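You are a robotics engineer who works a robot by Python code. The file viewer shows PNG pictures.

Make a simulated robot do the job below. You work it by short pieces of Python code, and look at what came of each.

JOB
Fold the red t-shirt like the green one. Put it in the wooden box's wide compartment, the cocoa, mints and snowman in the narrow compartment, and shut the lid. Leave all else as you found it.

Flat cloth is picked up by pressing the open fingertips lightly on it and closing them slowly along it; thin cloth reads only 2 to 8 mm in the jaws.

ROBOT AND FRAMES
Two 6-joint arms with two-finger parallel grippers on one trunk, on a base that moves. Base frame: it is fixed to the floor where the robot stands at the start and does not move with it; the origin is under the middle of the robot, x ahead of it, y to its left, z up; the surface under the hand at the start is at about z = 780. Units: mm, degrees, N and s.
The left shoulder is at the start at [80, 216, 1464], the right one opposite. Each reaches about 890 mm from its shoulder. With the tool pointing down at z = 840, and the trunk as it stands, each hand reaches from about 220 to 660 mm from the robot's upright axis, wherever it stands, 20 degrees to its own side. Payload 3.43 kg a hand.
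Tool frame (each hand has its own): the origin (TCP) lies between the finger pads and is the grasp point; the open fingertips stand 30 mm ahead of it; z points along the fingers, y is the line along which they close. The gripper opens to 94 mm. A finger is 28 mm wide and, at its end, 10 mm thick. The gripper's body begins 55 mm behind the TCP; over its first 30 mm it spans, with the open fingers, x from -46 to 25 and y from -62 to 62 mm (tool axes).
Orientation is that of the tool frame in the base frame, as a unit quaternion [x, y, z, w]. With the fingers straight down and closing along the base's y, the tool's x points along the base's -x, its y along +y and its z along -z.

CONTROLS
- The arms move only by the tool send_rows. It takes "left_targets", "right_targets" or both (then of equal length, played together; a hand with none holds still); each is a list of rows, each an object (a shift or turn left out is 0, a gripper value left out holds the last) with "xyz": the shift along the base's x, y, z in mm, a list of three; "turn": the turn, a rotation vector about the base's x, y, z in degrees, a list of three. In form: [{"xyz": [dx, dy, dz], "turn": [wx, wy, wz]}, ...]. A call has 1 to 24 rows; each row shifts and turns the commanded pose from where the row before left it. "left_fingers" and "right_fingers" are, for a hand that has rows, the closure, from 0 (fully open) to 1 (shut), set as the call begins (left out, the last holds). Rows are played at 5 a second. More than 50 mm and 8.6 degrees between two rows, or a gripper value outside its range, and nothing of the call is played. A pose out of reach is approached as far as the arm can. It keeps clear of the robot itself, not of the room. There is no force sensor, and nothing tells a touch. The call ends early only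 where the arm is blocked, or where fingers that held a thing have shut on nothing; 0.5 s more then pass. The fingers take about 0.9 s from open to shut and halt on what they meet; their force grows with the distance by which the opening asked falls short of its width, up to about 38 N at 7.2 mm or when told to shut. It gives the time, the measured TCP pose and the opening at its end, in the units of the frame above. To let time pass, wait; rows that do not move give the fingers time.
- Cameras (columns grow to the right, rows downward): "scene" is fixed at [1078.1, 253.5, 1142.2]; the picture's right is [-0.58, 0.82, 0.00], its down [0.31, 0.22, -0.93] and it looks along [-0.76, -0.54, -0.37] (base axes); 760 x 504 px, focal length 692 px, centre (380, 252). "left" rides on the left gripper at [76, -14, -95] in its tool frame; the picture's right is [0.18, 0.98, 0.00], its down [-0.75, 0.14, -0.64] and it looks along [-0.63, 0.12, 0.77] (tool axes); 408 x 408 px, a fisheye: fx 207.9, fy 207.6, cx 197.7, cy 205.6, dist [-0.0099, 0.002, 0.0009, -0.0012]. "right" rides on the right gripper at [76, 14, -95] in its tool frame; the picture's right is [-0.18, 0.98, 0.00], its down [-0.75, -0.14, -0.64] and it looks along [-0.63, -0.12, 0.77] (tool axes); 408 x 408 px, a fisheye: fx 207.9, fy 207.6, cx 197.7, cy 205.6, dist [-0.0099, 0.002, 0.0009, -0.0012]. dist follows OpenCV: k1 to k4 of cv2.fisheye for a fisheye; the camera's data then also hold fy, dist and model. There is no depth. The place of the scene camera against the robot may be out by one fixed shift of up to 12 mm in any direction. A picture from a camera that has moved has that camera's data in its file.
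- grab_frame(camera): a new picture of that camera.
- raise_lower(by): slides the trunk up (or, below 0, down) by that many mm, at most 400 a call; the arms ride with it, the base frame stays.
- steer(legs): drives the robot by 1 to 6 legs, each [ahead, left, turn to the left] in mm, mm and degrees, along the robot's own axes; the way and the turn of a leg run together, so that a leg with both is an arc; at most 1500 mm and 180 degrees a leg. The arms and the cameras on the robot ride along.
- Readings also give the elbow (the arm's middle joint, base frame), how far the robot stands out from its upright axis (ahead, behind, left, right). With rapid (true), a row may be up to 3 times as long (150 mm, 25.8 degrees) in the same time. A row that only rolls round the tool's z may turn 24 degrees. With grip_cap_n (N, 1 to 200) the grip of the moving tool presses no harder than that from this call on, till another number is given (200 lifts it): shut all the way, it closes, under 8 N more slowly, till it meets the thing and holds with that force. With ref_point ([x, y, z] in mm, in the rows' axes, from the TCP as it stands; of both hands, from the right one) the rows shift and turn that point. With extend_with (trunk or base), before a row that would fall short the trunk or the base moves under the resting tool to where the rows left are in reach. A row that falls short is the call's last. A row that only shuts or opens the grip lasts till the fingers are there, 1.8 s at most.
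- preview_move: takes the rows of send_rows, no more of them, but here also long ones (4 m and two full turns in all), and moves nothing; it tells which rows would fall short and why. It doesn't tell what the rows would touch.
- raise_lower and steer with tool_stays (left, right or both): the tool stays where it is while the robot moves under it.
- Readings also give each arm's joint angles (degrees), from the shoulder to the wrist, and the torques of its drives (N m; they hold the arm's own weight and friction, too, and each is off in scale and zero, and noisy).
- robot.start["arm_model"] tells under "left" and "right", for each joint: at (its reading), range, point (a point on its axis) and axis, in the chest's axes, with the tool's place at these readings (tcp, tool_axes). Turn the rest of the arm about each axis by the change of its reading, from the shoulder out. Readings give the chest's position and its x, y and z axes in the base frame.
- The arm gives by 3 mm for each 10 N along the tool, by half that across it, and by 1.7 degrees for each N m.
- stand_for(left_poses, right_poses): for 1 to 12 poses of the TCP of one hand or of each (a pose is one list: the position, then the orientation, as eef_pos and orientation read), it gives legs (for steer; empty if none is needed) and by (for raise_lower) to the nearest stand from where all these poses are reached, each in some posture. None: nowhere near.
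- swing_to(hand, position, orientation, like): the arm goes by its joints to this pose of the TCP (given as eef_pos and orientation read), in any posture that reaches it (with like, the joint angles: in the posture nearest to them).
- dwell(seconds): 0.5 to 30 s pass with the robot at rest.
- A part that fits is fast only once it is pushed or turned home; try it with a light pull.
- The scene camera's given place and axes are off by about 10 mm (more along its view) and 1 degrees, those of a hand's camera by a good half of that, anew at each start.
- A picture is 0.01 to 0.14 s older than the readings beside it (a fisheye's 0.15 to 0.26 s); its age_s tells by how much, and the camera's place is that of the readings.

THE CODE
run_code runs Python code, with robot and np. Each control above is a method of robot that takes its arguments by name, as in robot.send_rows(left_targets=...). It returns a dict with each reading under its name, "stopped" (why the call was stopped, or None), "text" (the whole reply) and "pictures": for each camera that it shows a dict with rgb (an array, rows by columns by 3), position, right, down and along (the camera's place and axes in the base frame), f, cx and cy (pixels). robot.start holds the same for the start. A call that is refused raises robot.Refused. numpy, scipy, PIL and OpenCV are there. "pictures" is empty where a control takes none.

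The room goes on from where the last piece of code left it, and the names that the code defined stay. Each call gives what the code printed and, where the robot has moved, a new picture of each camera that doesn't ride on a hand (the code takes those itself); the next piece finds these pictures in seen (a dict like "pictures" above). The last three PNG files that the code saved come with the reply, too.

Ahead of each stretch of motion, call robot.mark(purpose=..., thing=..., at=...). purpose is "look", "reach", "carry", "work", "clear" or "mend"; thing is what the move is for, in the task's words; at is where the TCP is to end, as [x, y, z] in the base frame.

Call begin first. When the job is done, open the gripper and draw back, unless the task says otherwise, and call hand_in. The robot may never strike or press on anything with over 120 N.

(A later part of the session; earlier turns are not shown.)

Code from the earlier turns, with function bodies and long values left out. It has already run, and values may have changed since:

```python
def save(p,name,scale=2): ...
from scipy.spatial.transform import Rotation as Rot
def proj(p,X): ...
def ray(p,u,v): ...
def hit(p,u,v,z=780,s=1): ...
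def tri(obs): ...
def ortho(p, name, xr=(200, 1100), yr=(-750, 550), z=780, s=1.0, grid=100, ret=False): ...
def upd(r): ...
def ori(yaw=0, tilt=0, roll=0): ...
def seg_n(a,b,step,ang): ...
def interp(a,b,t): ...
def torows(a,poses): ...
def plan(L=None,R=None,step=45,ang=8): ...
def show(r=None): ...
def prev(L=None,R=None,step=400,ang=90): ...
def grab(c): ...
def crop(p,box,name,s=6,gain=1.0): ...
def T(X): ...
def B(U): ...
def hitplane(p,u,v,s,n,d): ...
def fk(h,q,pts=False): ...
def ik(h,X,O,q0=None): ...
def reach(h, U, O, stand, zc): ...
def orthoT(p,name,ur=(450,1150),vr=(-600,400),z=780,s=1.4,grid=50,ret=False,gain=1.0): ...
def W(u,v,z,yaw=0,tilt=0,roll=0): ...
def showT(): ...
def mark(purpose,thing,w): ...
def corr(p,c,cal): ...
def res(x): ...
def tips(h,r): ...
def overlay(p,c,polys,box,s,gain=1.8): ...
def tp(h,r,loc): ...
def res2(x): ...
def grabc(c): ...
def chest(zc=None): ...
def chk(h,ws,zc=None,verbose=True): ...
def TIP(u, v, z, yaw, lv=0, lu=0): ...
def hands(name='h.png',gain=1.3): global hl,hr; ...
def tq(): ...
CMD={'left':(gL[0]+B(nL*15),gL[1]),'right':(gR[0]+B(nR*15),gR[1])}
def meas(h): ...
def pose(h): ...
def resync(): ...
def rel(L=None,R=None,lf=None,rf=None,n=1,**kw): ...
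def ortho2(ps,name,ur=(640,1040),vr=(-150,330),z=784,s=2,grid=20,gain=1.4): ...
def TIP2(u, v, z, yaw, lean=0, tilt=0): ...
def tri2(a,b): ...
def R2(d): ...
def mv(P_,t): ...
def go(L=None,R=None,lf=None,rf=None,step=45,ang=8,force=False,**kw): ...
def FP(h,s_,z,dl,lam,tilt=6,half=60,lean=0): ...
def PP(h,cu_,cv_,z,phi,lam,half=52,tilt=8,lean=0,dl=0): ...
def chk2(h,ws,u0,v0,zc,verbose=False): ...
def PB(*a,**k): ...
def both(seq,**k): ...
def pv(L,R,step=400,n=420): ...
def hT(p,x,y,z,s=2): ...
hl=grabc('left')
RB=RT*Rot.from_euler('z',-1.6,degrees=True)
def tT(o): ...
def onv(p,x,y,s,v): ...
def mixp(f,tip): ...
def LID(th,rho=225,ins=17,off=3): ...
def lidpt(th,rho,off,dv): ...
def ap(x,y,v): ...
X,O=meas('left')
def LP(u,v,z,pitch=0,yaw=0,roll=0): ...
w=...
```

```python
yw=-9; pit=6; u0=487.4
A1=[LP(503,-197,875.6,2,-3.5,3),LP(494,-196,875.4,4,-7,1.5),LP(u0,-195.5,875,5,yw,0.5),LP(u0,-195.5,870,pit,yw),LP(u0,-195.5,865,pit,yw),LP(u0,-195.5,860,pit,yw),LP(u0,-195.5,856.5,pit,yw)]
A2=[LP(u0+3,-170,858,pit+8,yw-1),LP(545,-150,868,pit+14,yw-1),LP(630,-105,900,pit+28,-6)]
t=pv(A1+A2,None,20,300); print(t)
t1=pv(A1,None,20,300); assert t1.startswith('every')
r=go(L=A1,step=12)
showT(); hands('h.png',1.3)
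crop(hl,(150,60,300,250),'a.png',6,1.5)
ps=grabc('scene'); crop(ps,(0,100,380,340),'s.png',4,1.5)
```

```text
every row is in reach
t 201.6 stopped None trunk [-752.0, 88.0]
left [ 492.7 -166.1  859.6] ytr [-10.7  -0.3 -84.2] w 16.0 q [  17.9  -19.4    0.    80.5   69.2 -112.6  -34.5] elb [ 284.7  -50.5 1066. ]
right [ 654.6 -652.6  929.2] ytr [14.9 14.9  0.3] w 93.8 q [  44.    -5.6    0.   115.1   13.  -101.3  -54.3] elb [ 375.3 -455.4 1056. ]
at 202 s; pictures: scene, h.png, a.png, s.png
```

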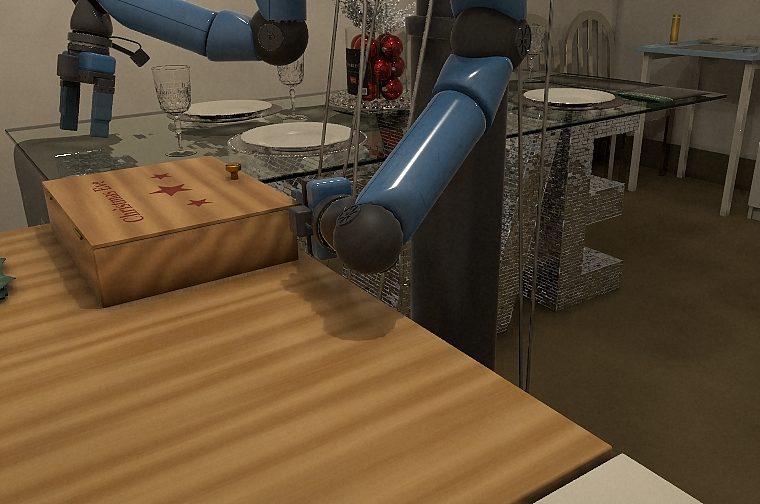

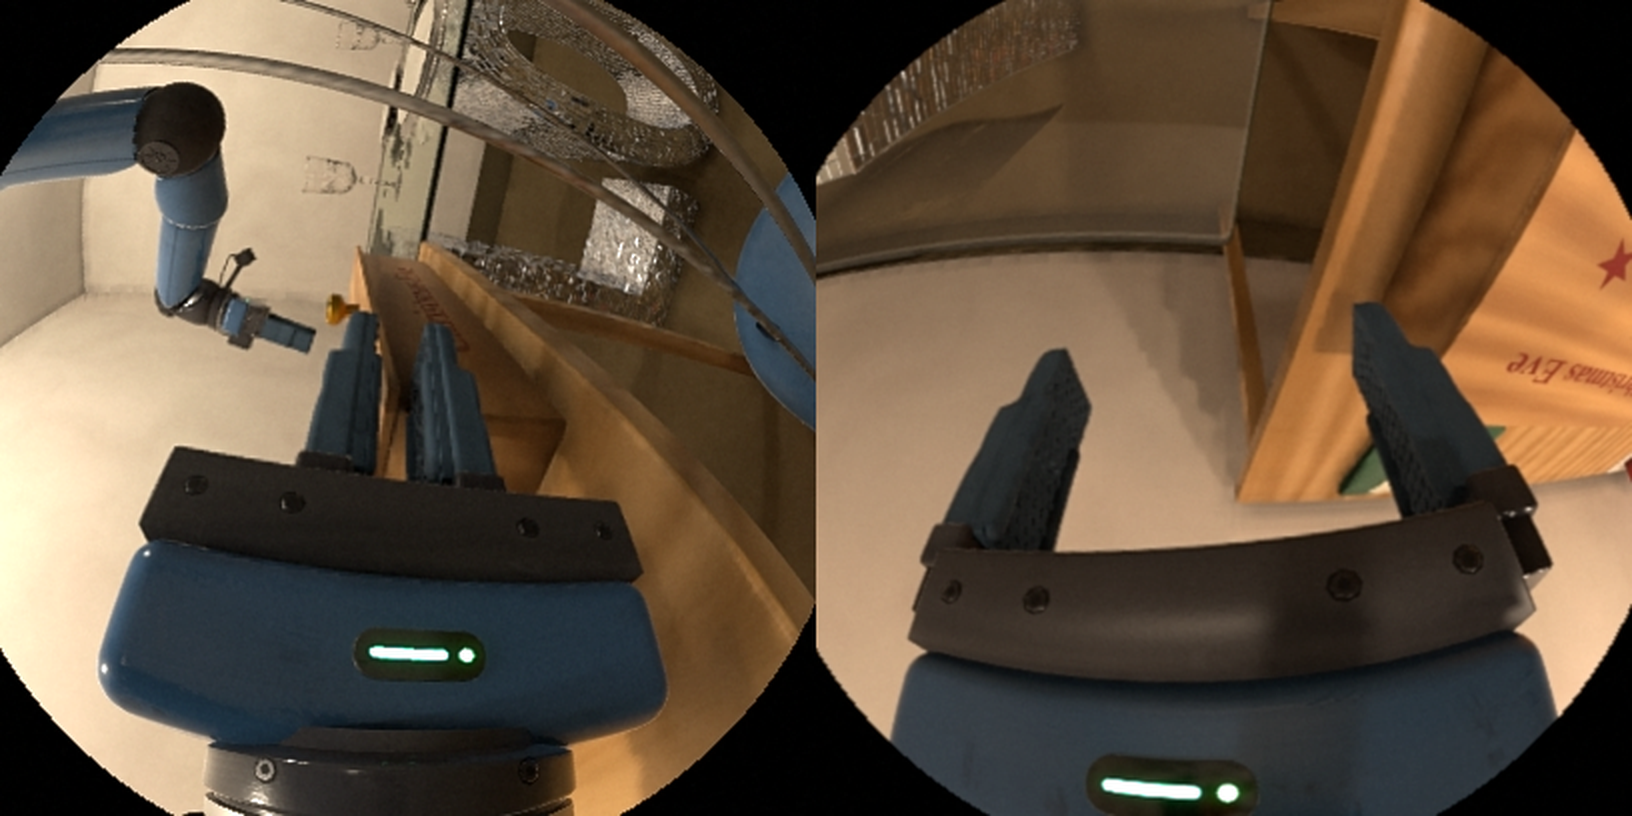

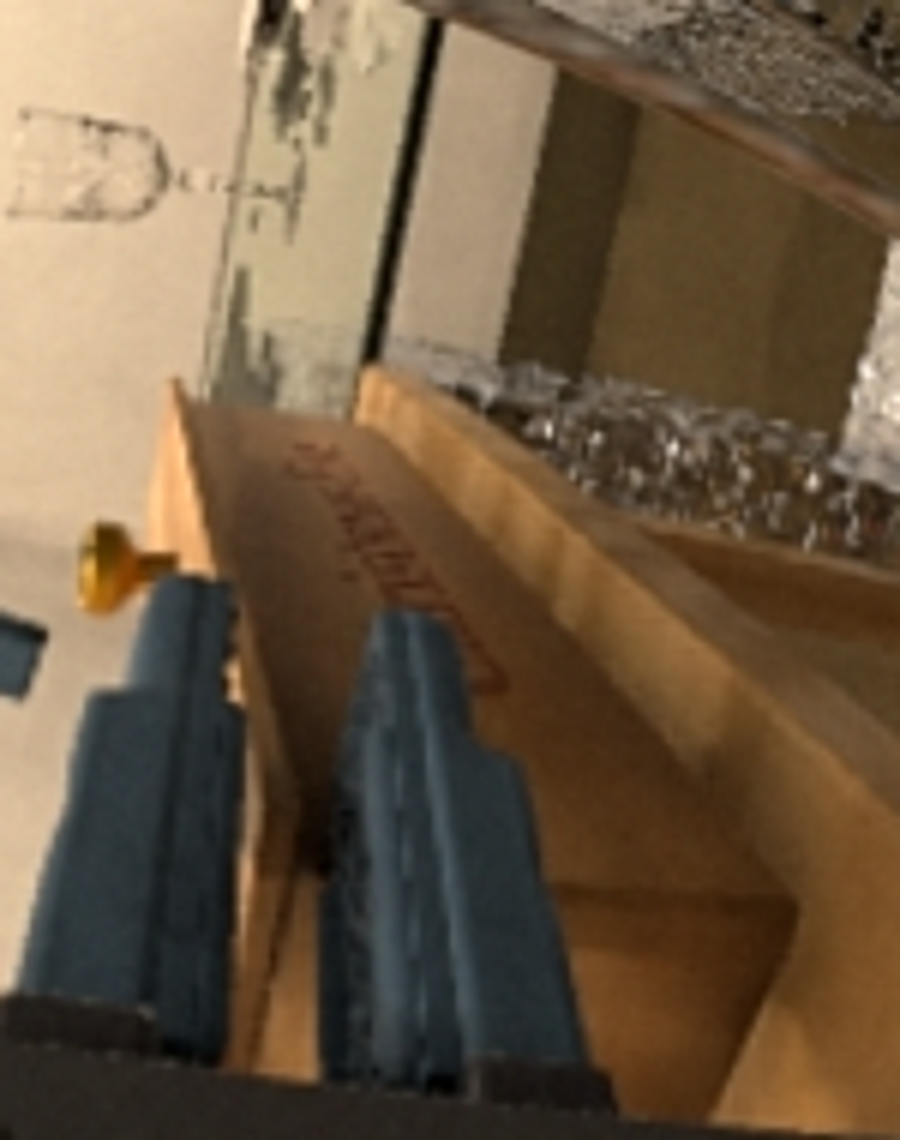

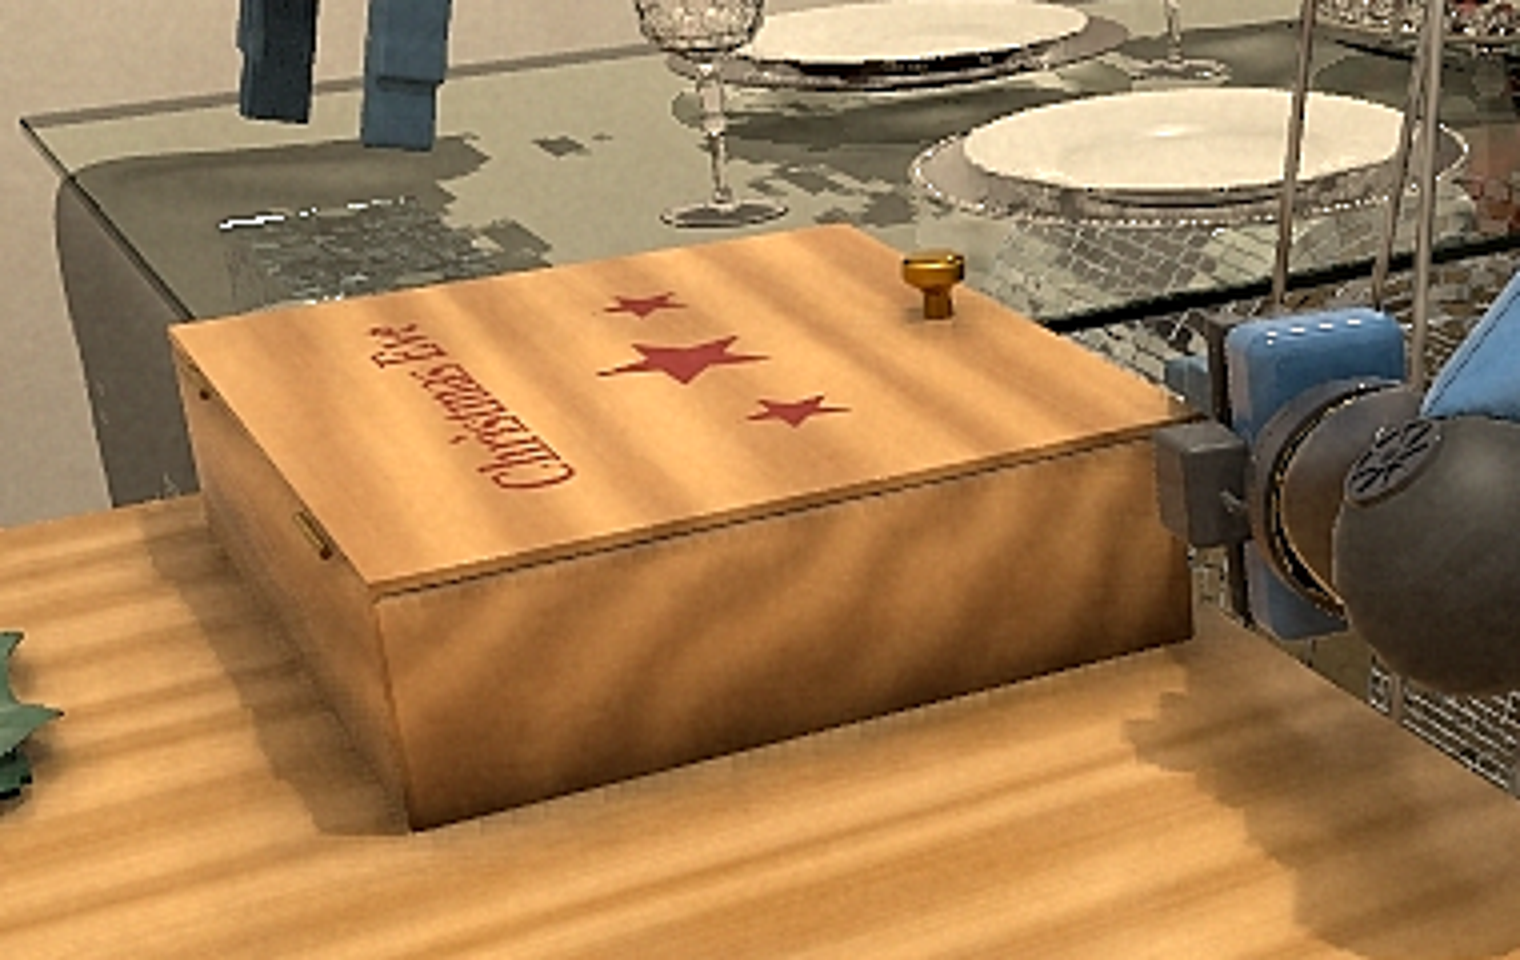

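```python
A2=[LP(u0+3,-168,858,pit+8,yw-1),LP(545,-145,869,pit+14,yw-1),LP(630,-95,905,pit+28,-6),LP(665,-45,940,pit+40,-3)]
t=pv(A2,None,35,300); print(t); assert t.startswith('every')
mark('clear','lid',A2[-1])
r=go(L=A2,lf=0,step=35)
showT(); hands('h.png',1.2)
ps=grabc('scene'); save(ps,'s.png')
```

```text
left hand would fall short: row 1, 7, 8 (row 1: joint 5 at its end (1 is at the shoulder); short by 7.0 mm and 2.0 degrees; the last pose is in reach with the trunk moved by 50.0 mm; with extend_with the robot looks for a place from which the rows are in reach)
Traceback (most recent call last):
  File "code125", line 2, in <module>
    t=pv(A2,None,35,300); print(t); assert t.startswith('every')
                                           ~~~~~~~~~~~~^^^^^^^^^
AssertionError
at 202 s; pictures: scene
```

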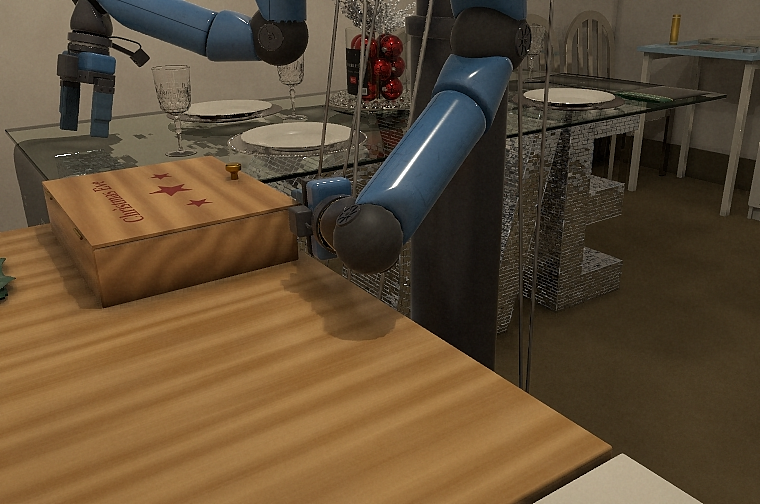

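```python
best=None
for A2 in ([LP(u0+3,-171,858,pit+10,yw-1),LP(545,-152,868,pit+18,yw),LP(630,-110,895,pit+34,0),LP(665,-70,920,pit+48,8)],
           [LP(u0+3,-171,857,pit+12,yw-1),LP(550,-152,866,pit+20,yw),LP(640,-110,890,pit+38,4),LP(680,-70,915,pit+52,14)]):
    t=pv(A2,None,35,200); print(chk('left',A2,None,True),t)
    if t.startswith('every') and best is None: best=A2
```

```text
left [ 496.2 -142.8  866.3] q [  22.1  -21.5    0.    90.7   60.2 -114.5  -32.4] err 0.0 elb [ 274.8  -61.4 1069.8] wr [535.8  50.3 922.7]
left [ 550.  -125.1  880.2] q [  19.4  -16.9    0.    95.4   57.8 -112.4  -24.8] err 0.0 elb [ 299.8  -47.1 1063. ] wr [584.5  59.1 963.5]
left [630.6 -87.  914.3] q [  17.9  -11.2    0.   105.7   49.2 -108.6  -10. ] err 0.0 elb [ 332.9  -33.8 1057.9] wr [ 635.   70. 1046.]
left [663.  -52.5 944.3] q [  16.5   -8.5    0.   114.8   37.8 -109.6    0.9] err 0.0 elb [ 349.1  -27.8 1056.6] wr [ 649.6   67.3 1110.1]
[0. 0. 0. 0.] every row is in reach
left [ 496.1 -143.1  866.3] q [  21.5  -22.2    0.    92.6   59.1 -113.5  -31.8] err 0.0 elb [ 270.5  -62.1 1071. ] wr [535.3  48.  929.6]
left [ 555.  -125.5  879.2] q [  18.2  -16.7    0.    96.3   56.7 -111.2  -23.9] err 0.0 elb [ 300.4  -45.4 1062.8] wr [588.8  55.7 969. ]
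left [639.1 -88.4 910.8] q [  15.9  -12.1    0.   107.8   46.  -104.4   -6.1] err 0.0 elb [ 327.1  -34.3 1058.4] wr [ 632.9   58.9 1053.2]
left [676.6 -54.5 940.4] q [  13.4   -8.5    0.   115.5   33.3 -105.5    7.5] err 0.0 elb [ 348.8  -26.9 1056.6] wr [ 653.3   51.7 1114.3]
[0. 0. 0. 0.] every row is in reach
at 202 s; pictures: scene
```

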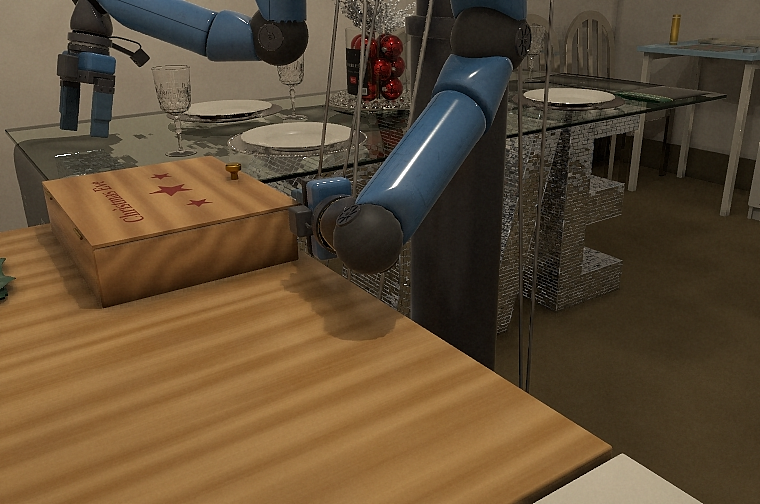

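```python
mark('clear','lid',A2[-1])
r=go(L=A2,lf=0,step=30)
showT(); hands('h.png',1.2)
ps=grabc('scene'); save(ps,'s.png')
```

```text
t 204.4 stopped None trunk [-752.0, 88.0]
left [676.2 -54.5 940.3] ytr [ 12.5  -0.3 -32.4] w 93.8 q [  13.6   -8.5    0.   115.4   33.8 -105.7    7.6] elb [ 348.8  -27.6 1057. ]
right [ 654.8 -652.6  929.1] ytr [14.9 14.9  0.3] w 93.8 q [  44.    -5.6    0.   115.1   13.  -101.3  -54.3] elb [ 375.3 -455.4 1056. ]
at 204 s; pictures: scene, h.png, s.png
```

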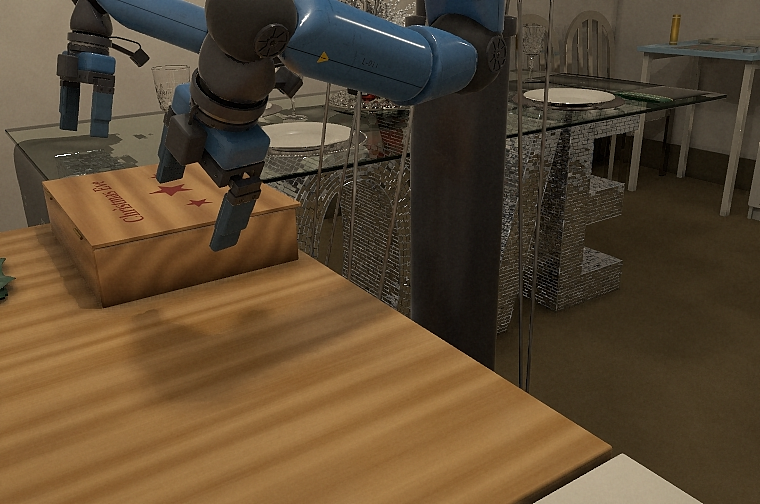

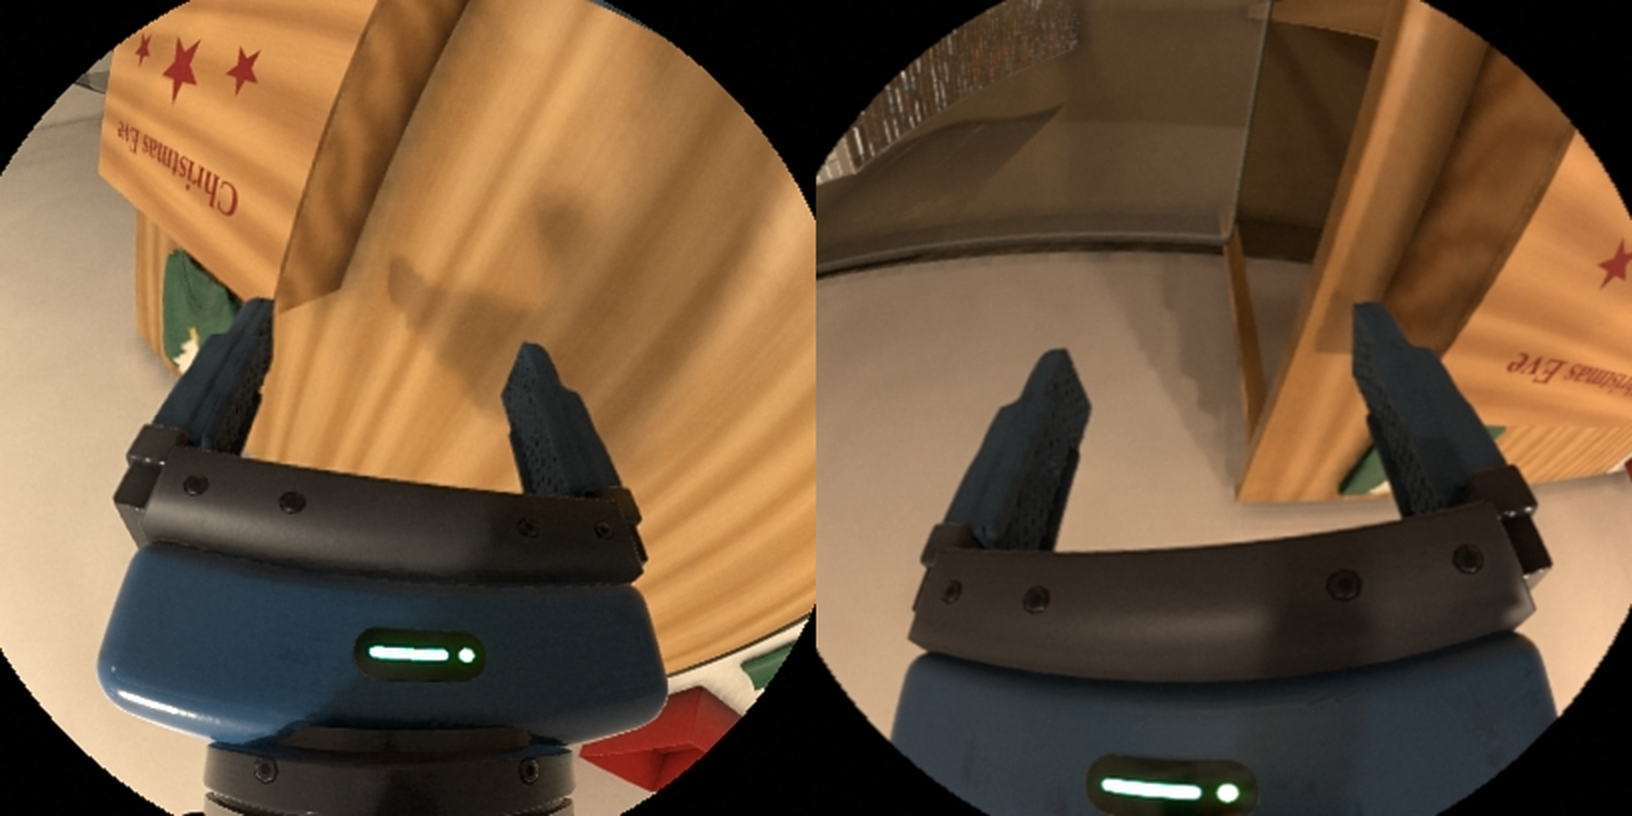

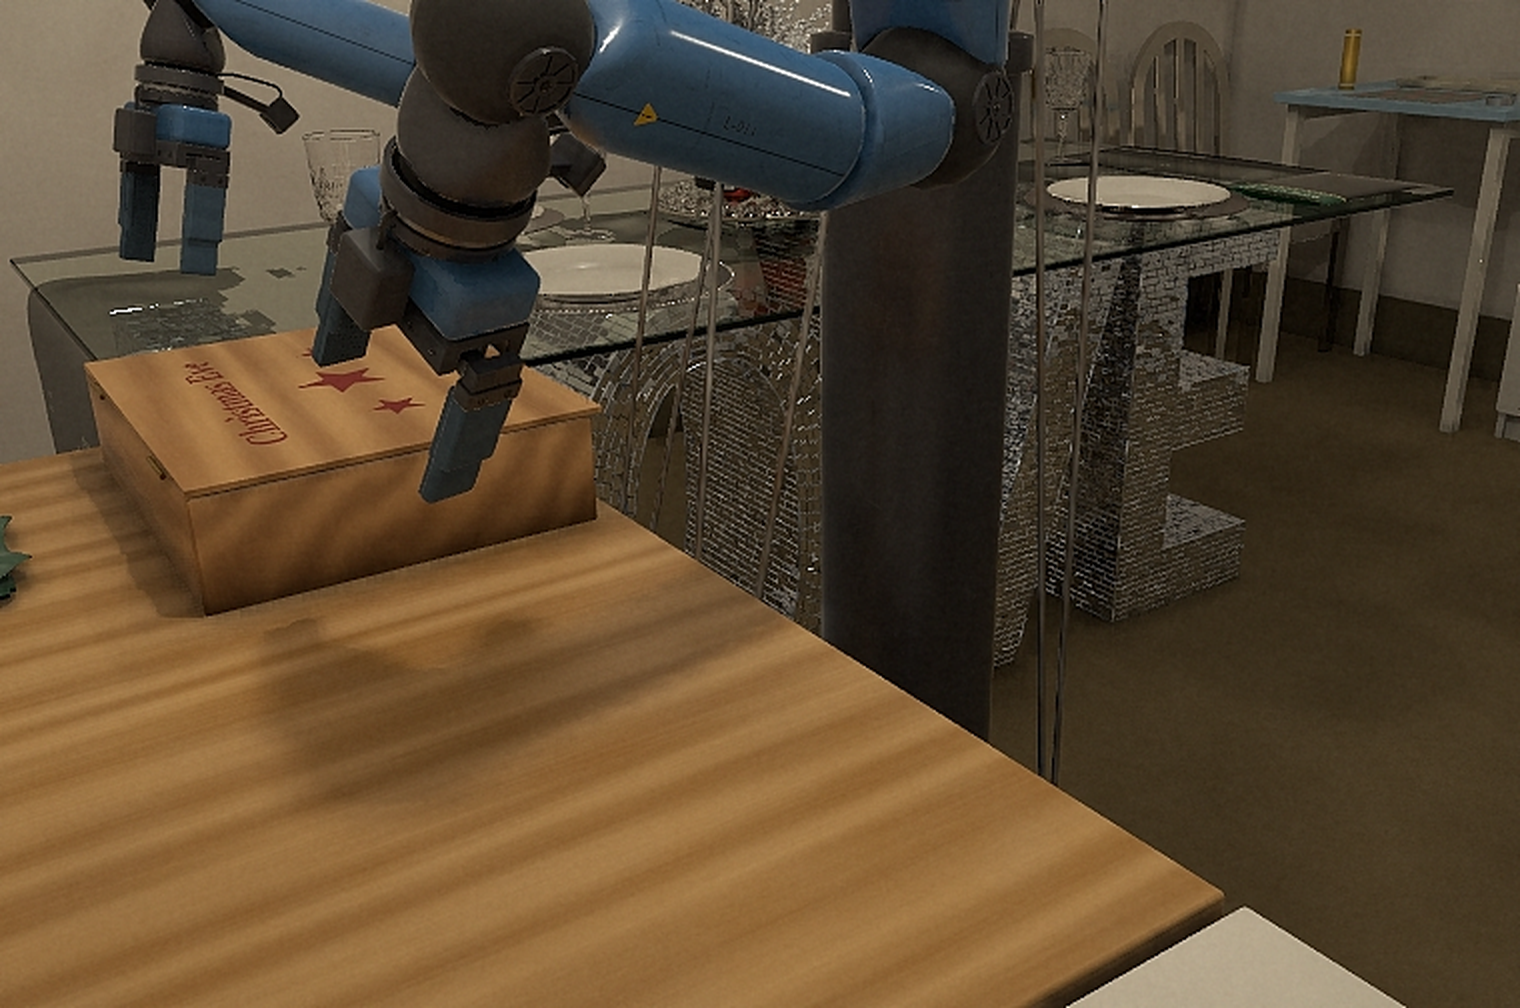

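Request:
hand_in()

```text
Handed in.
```

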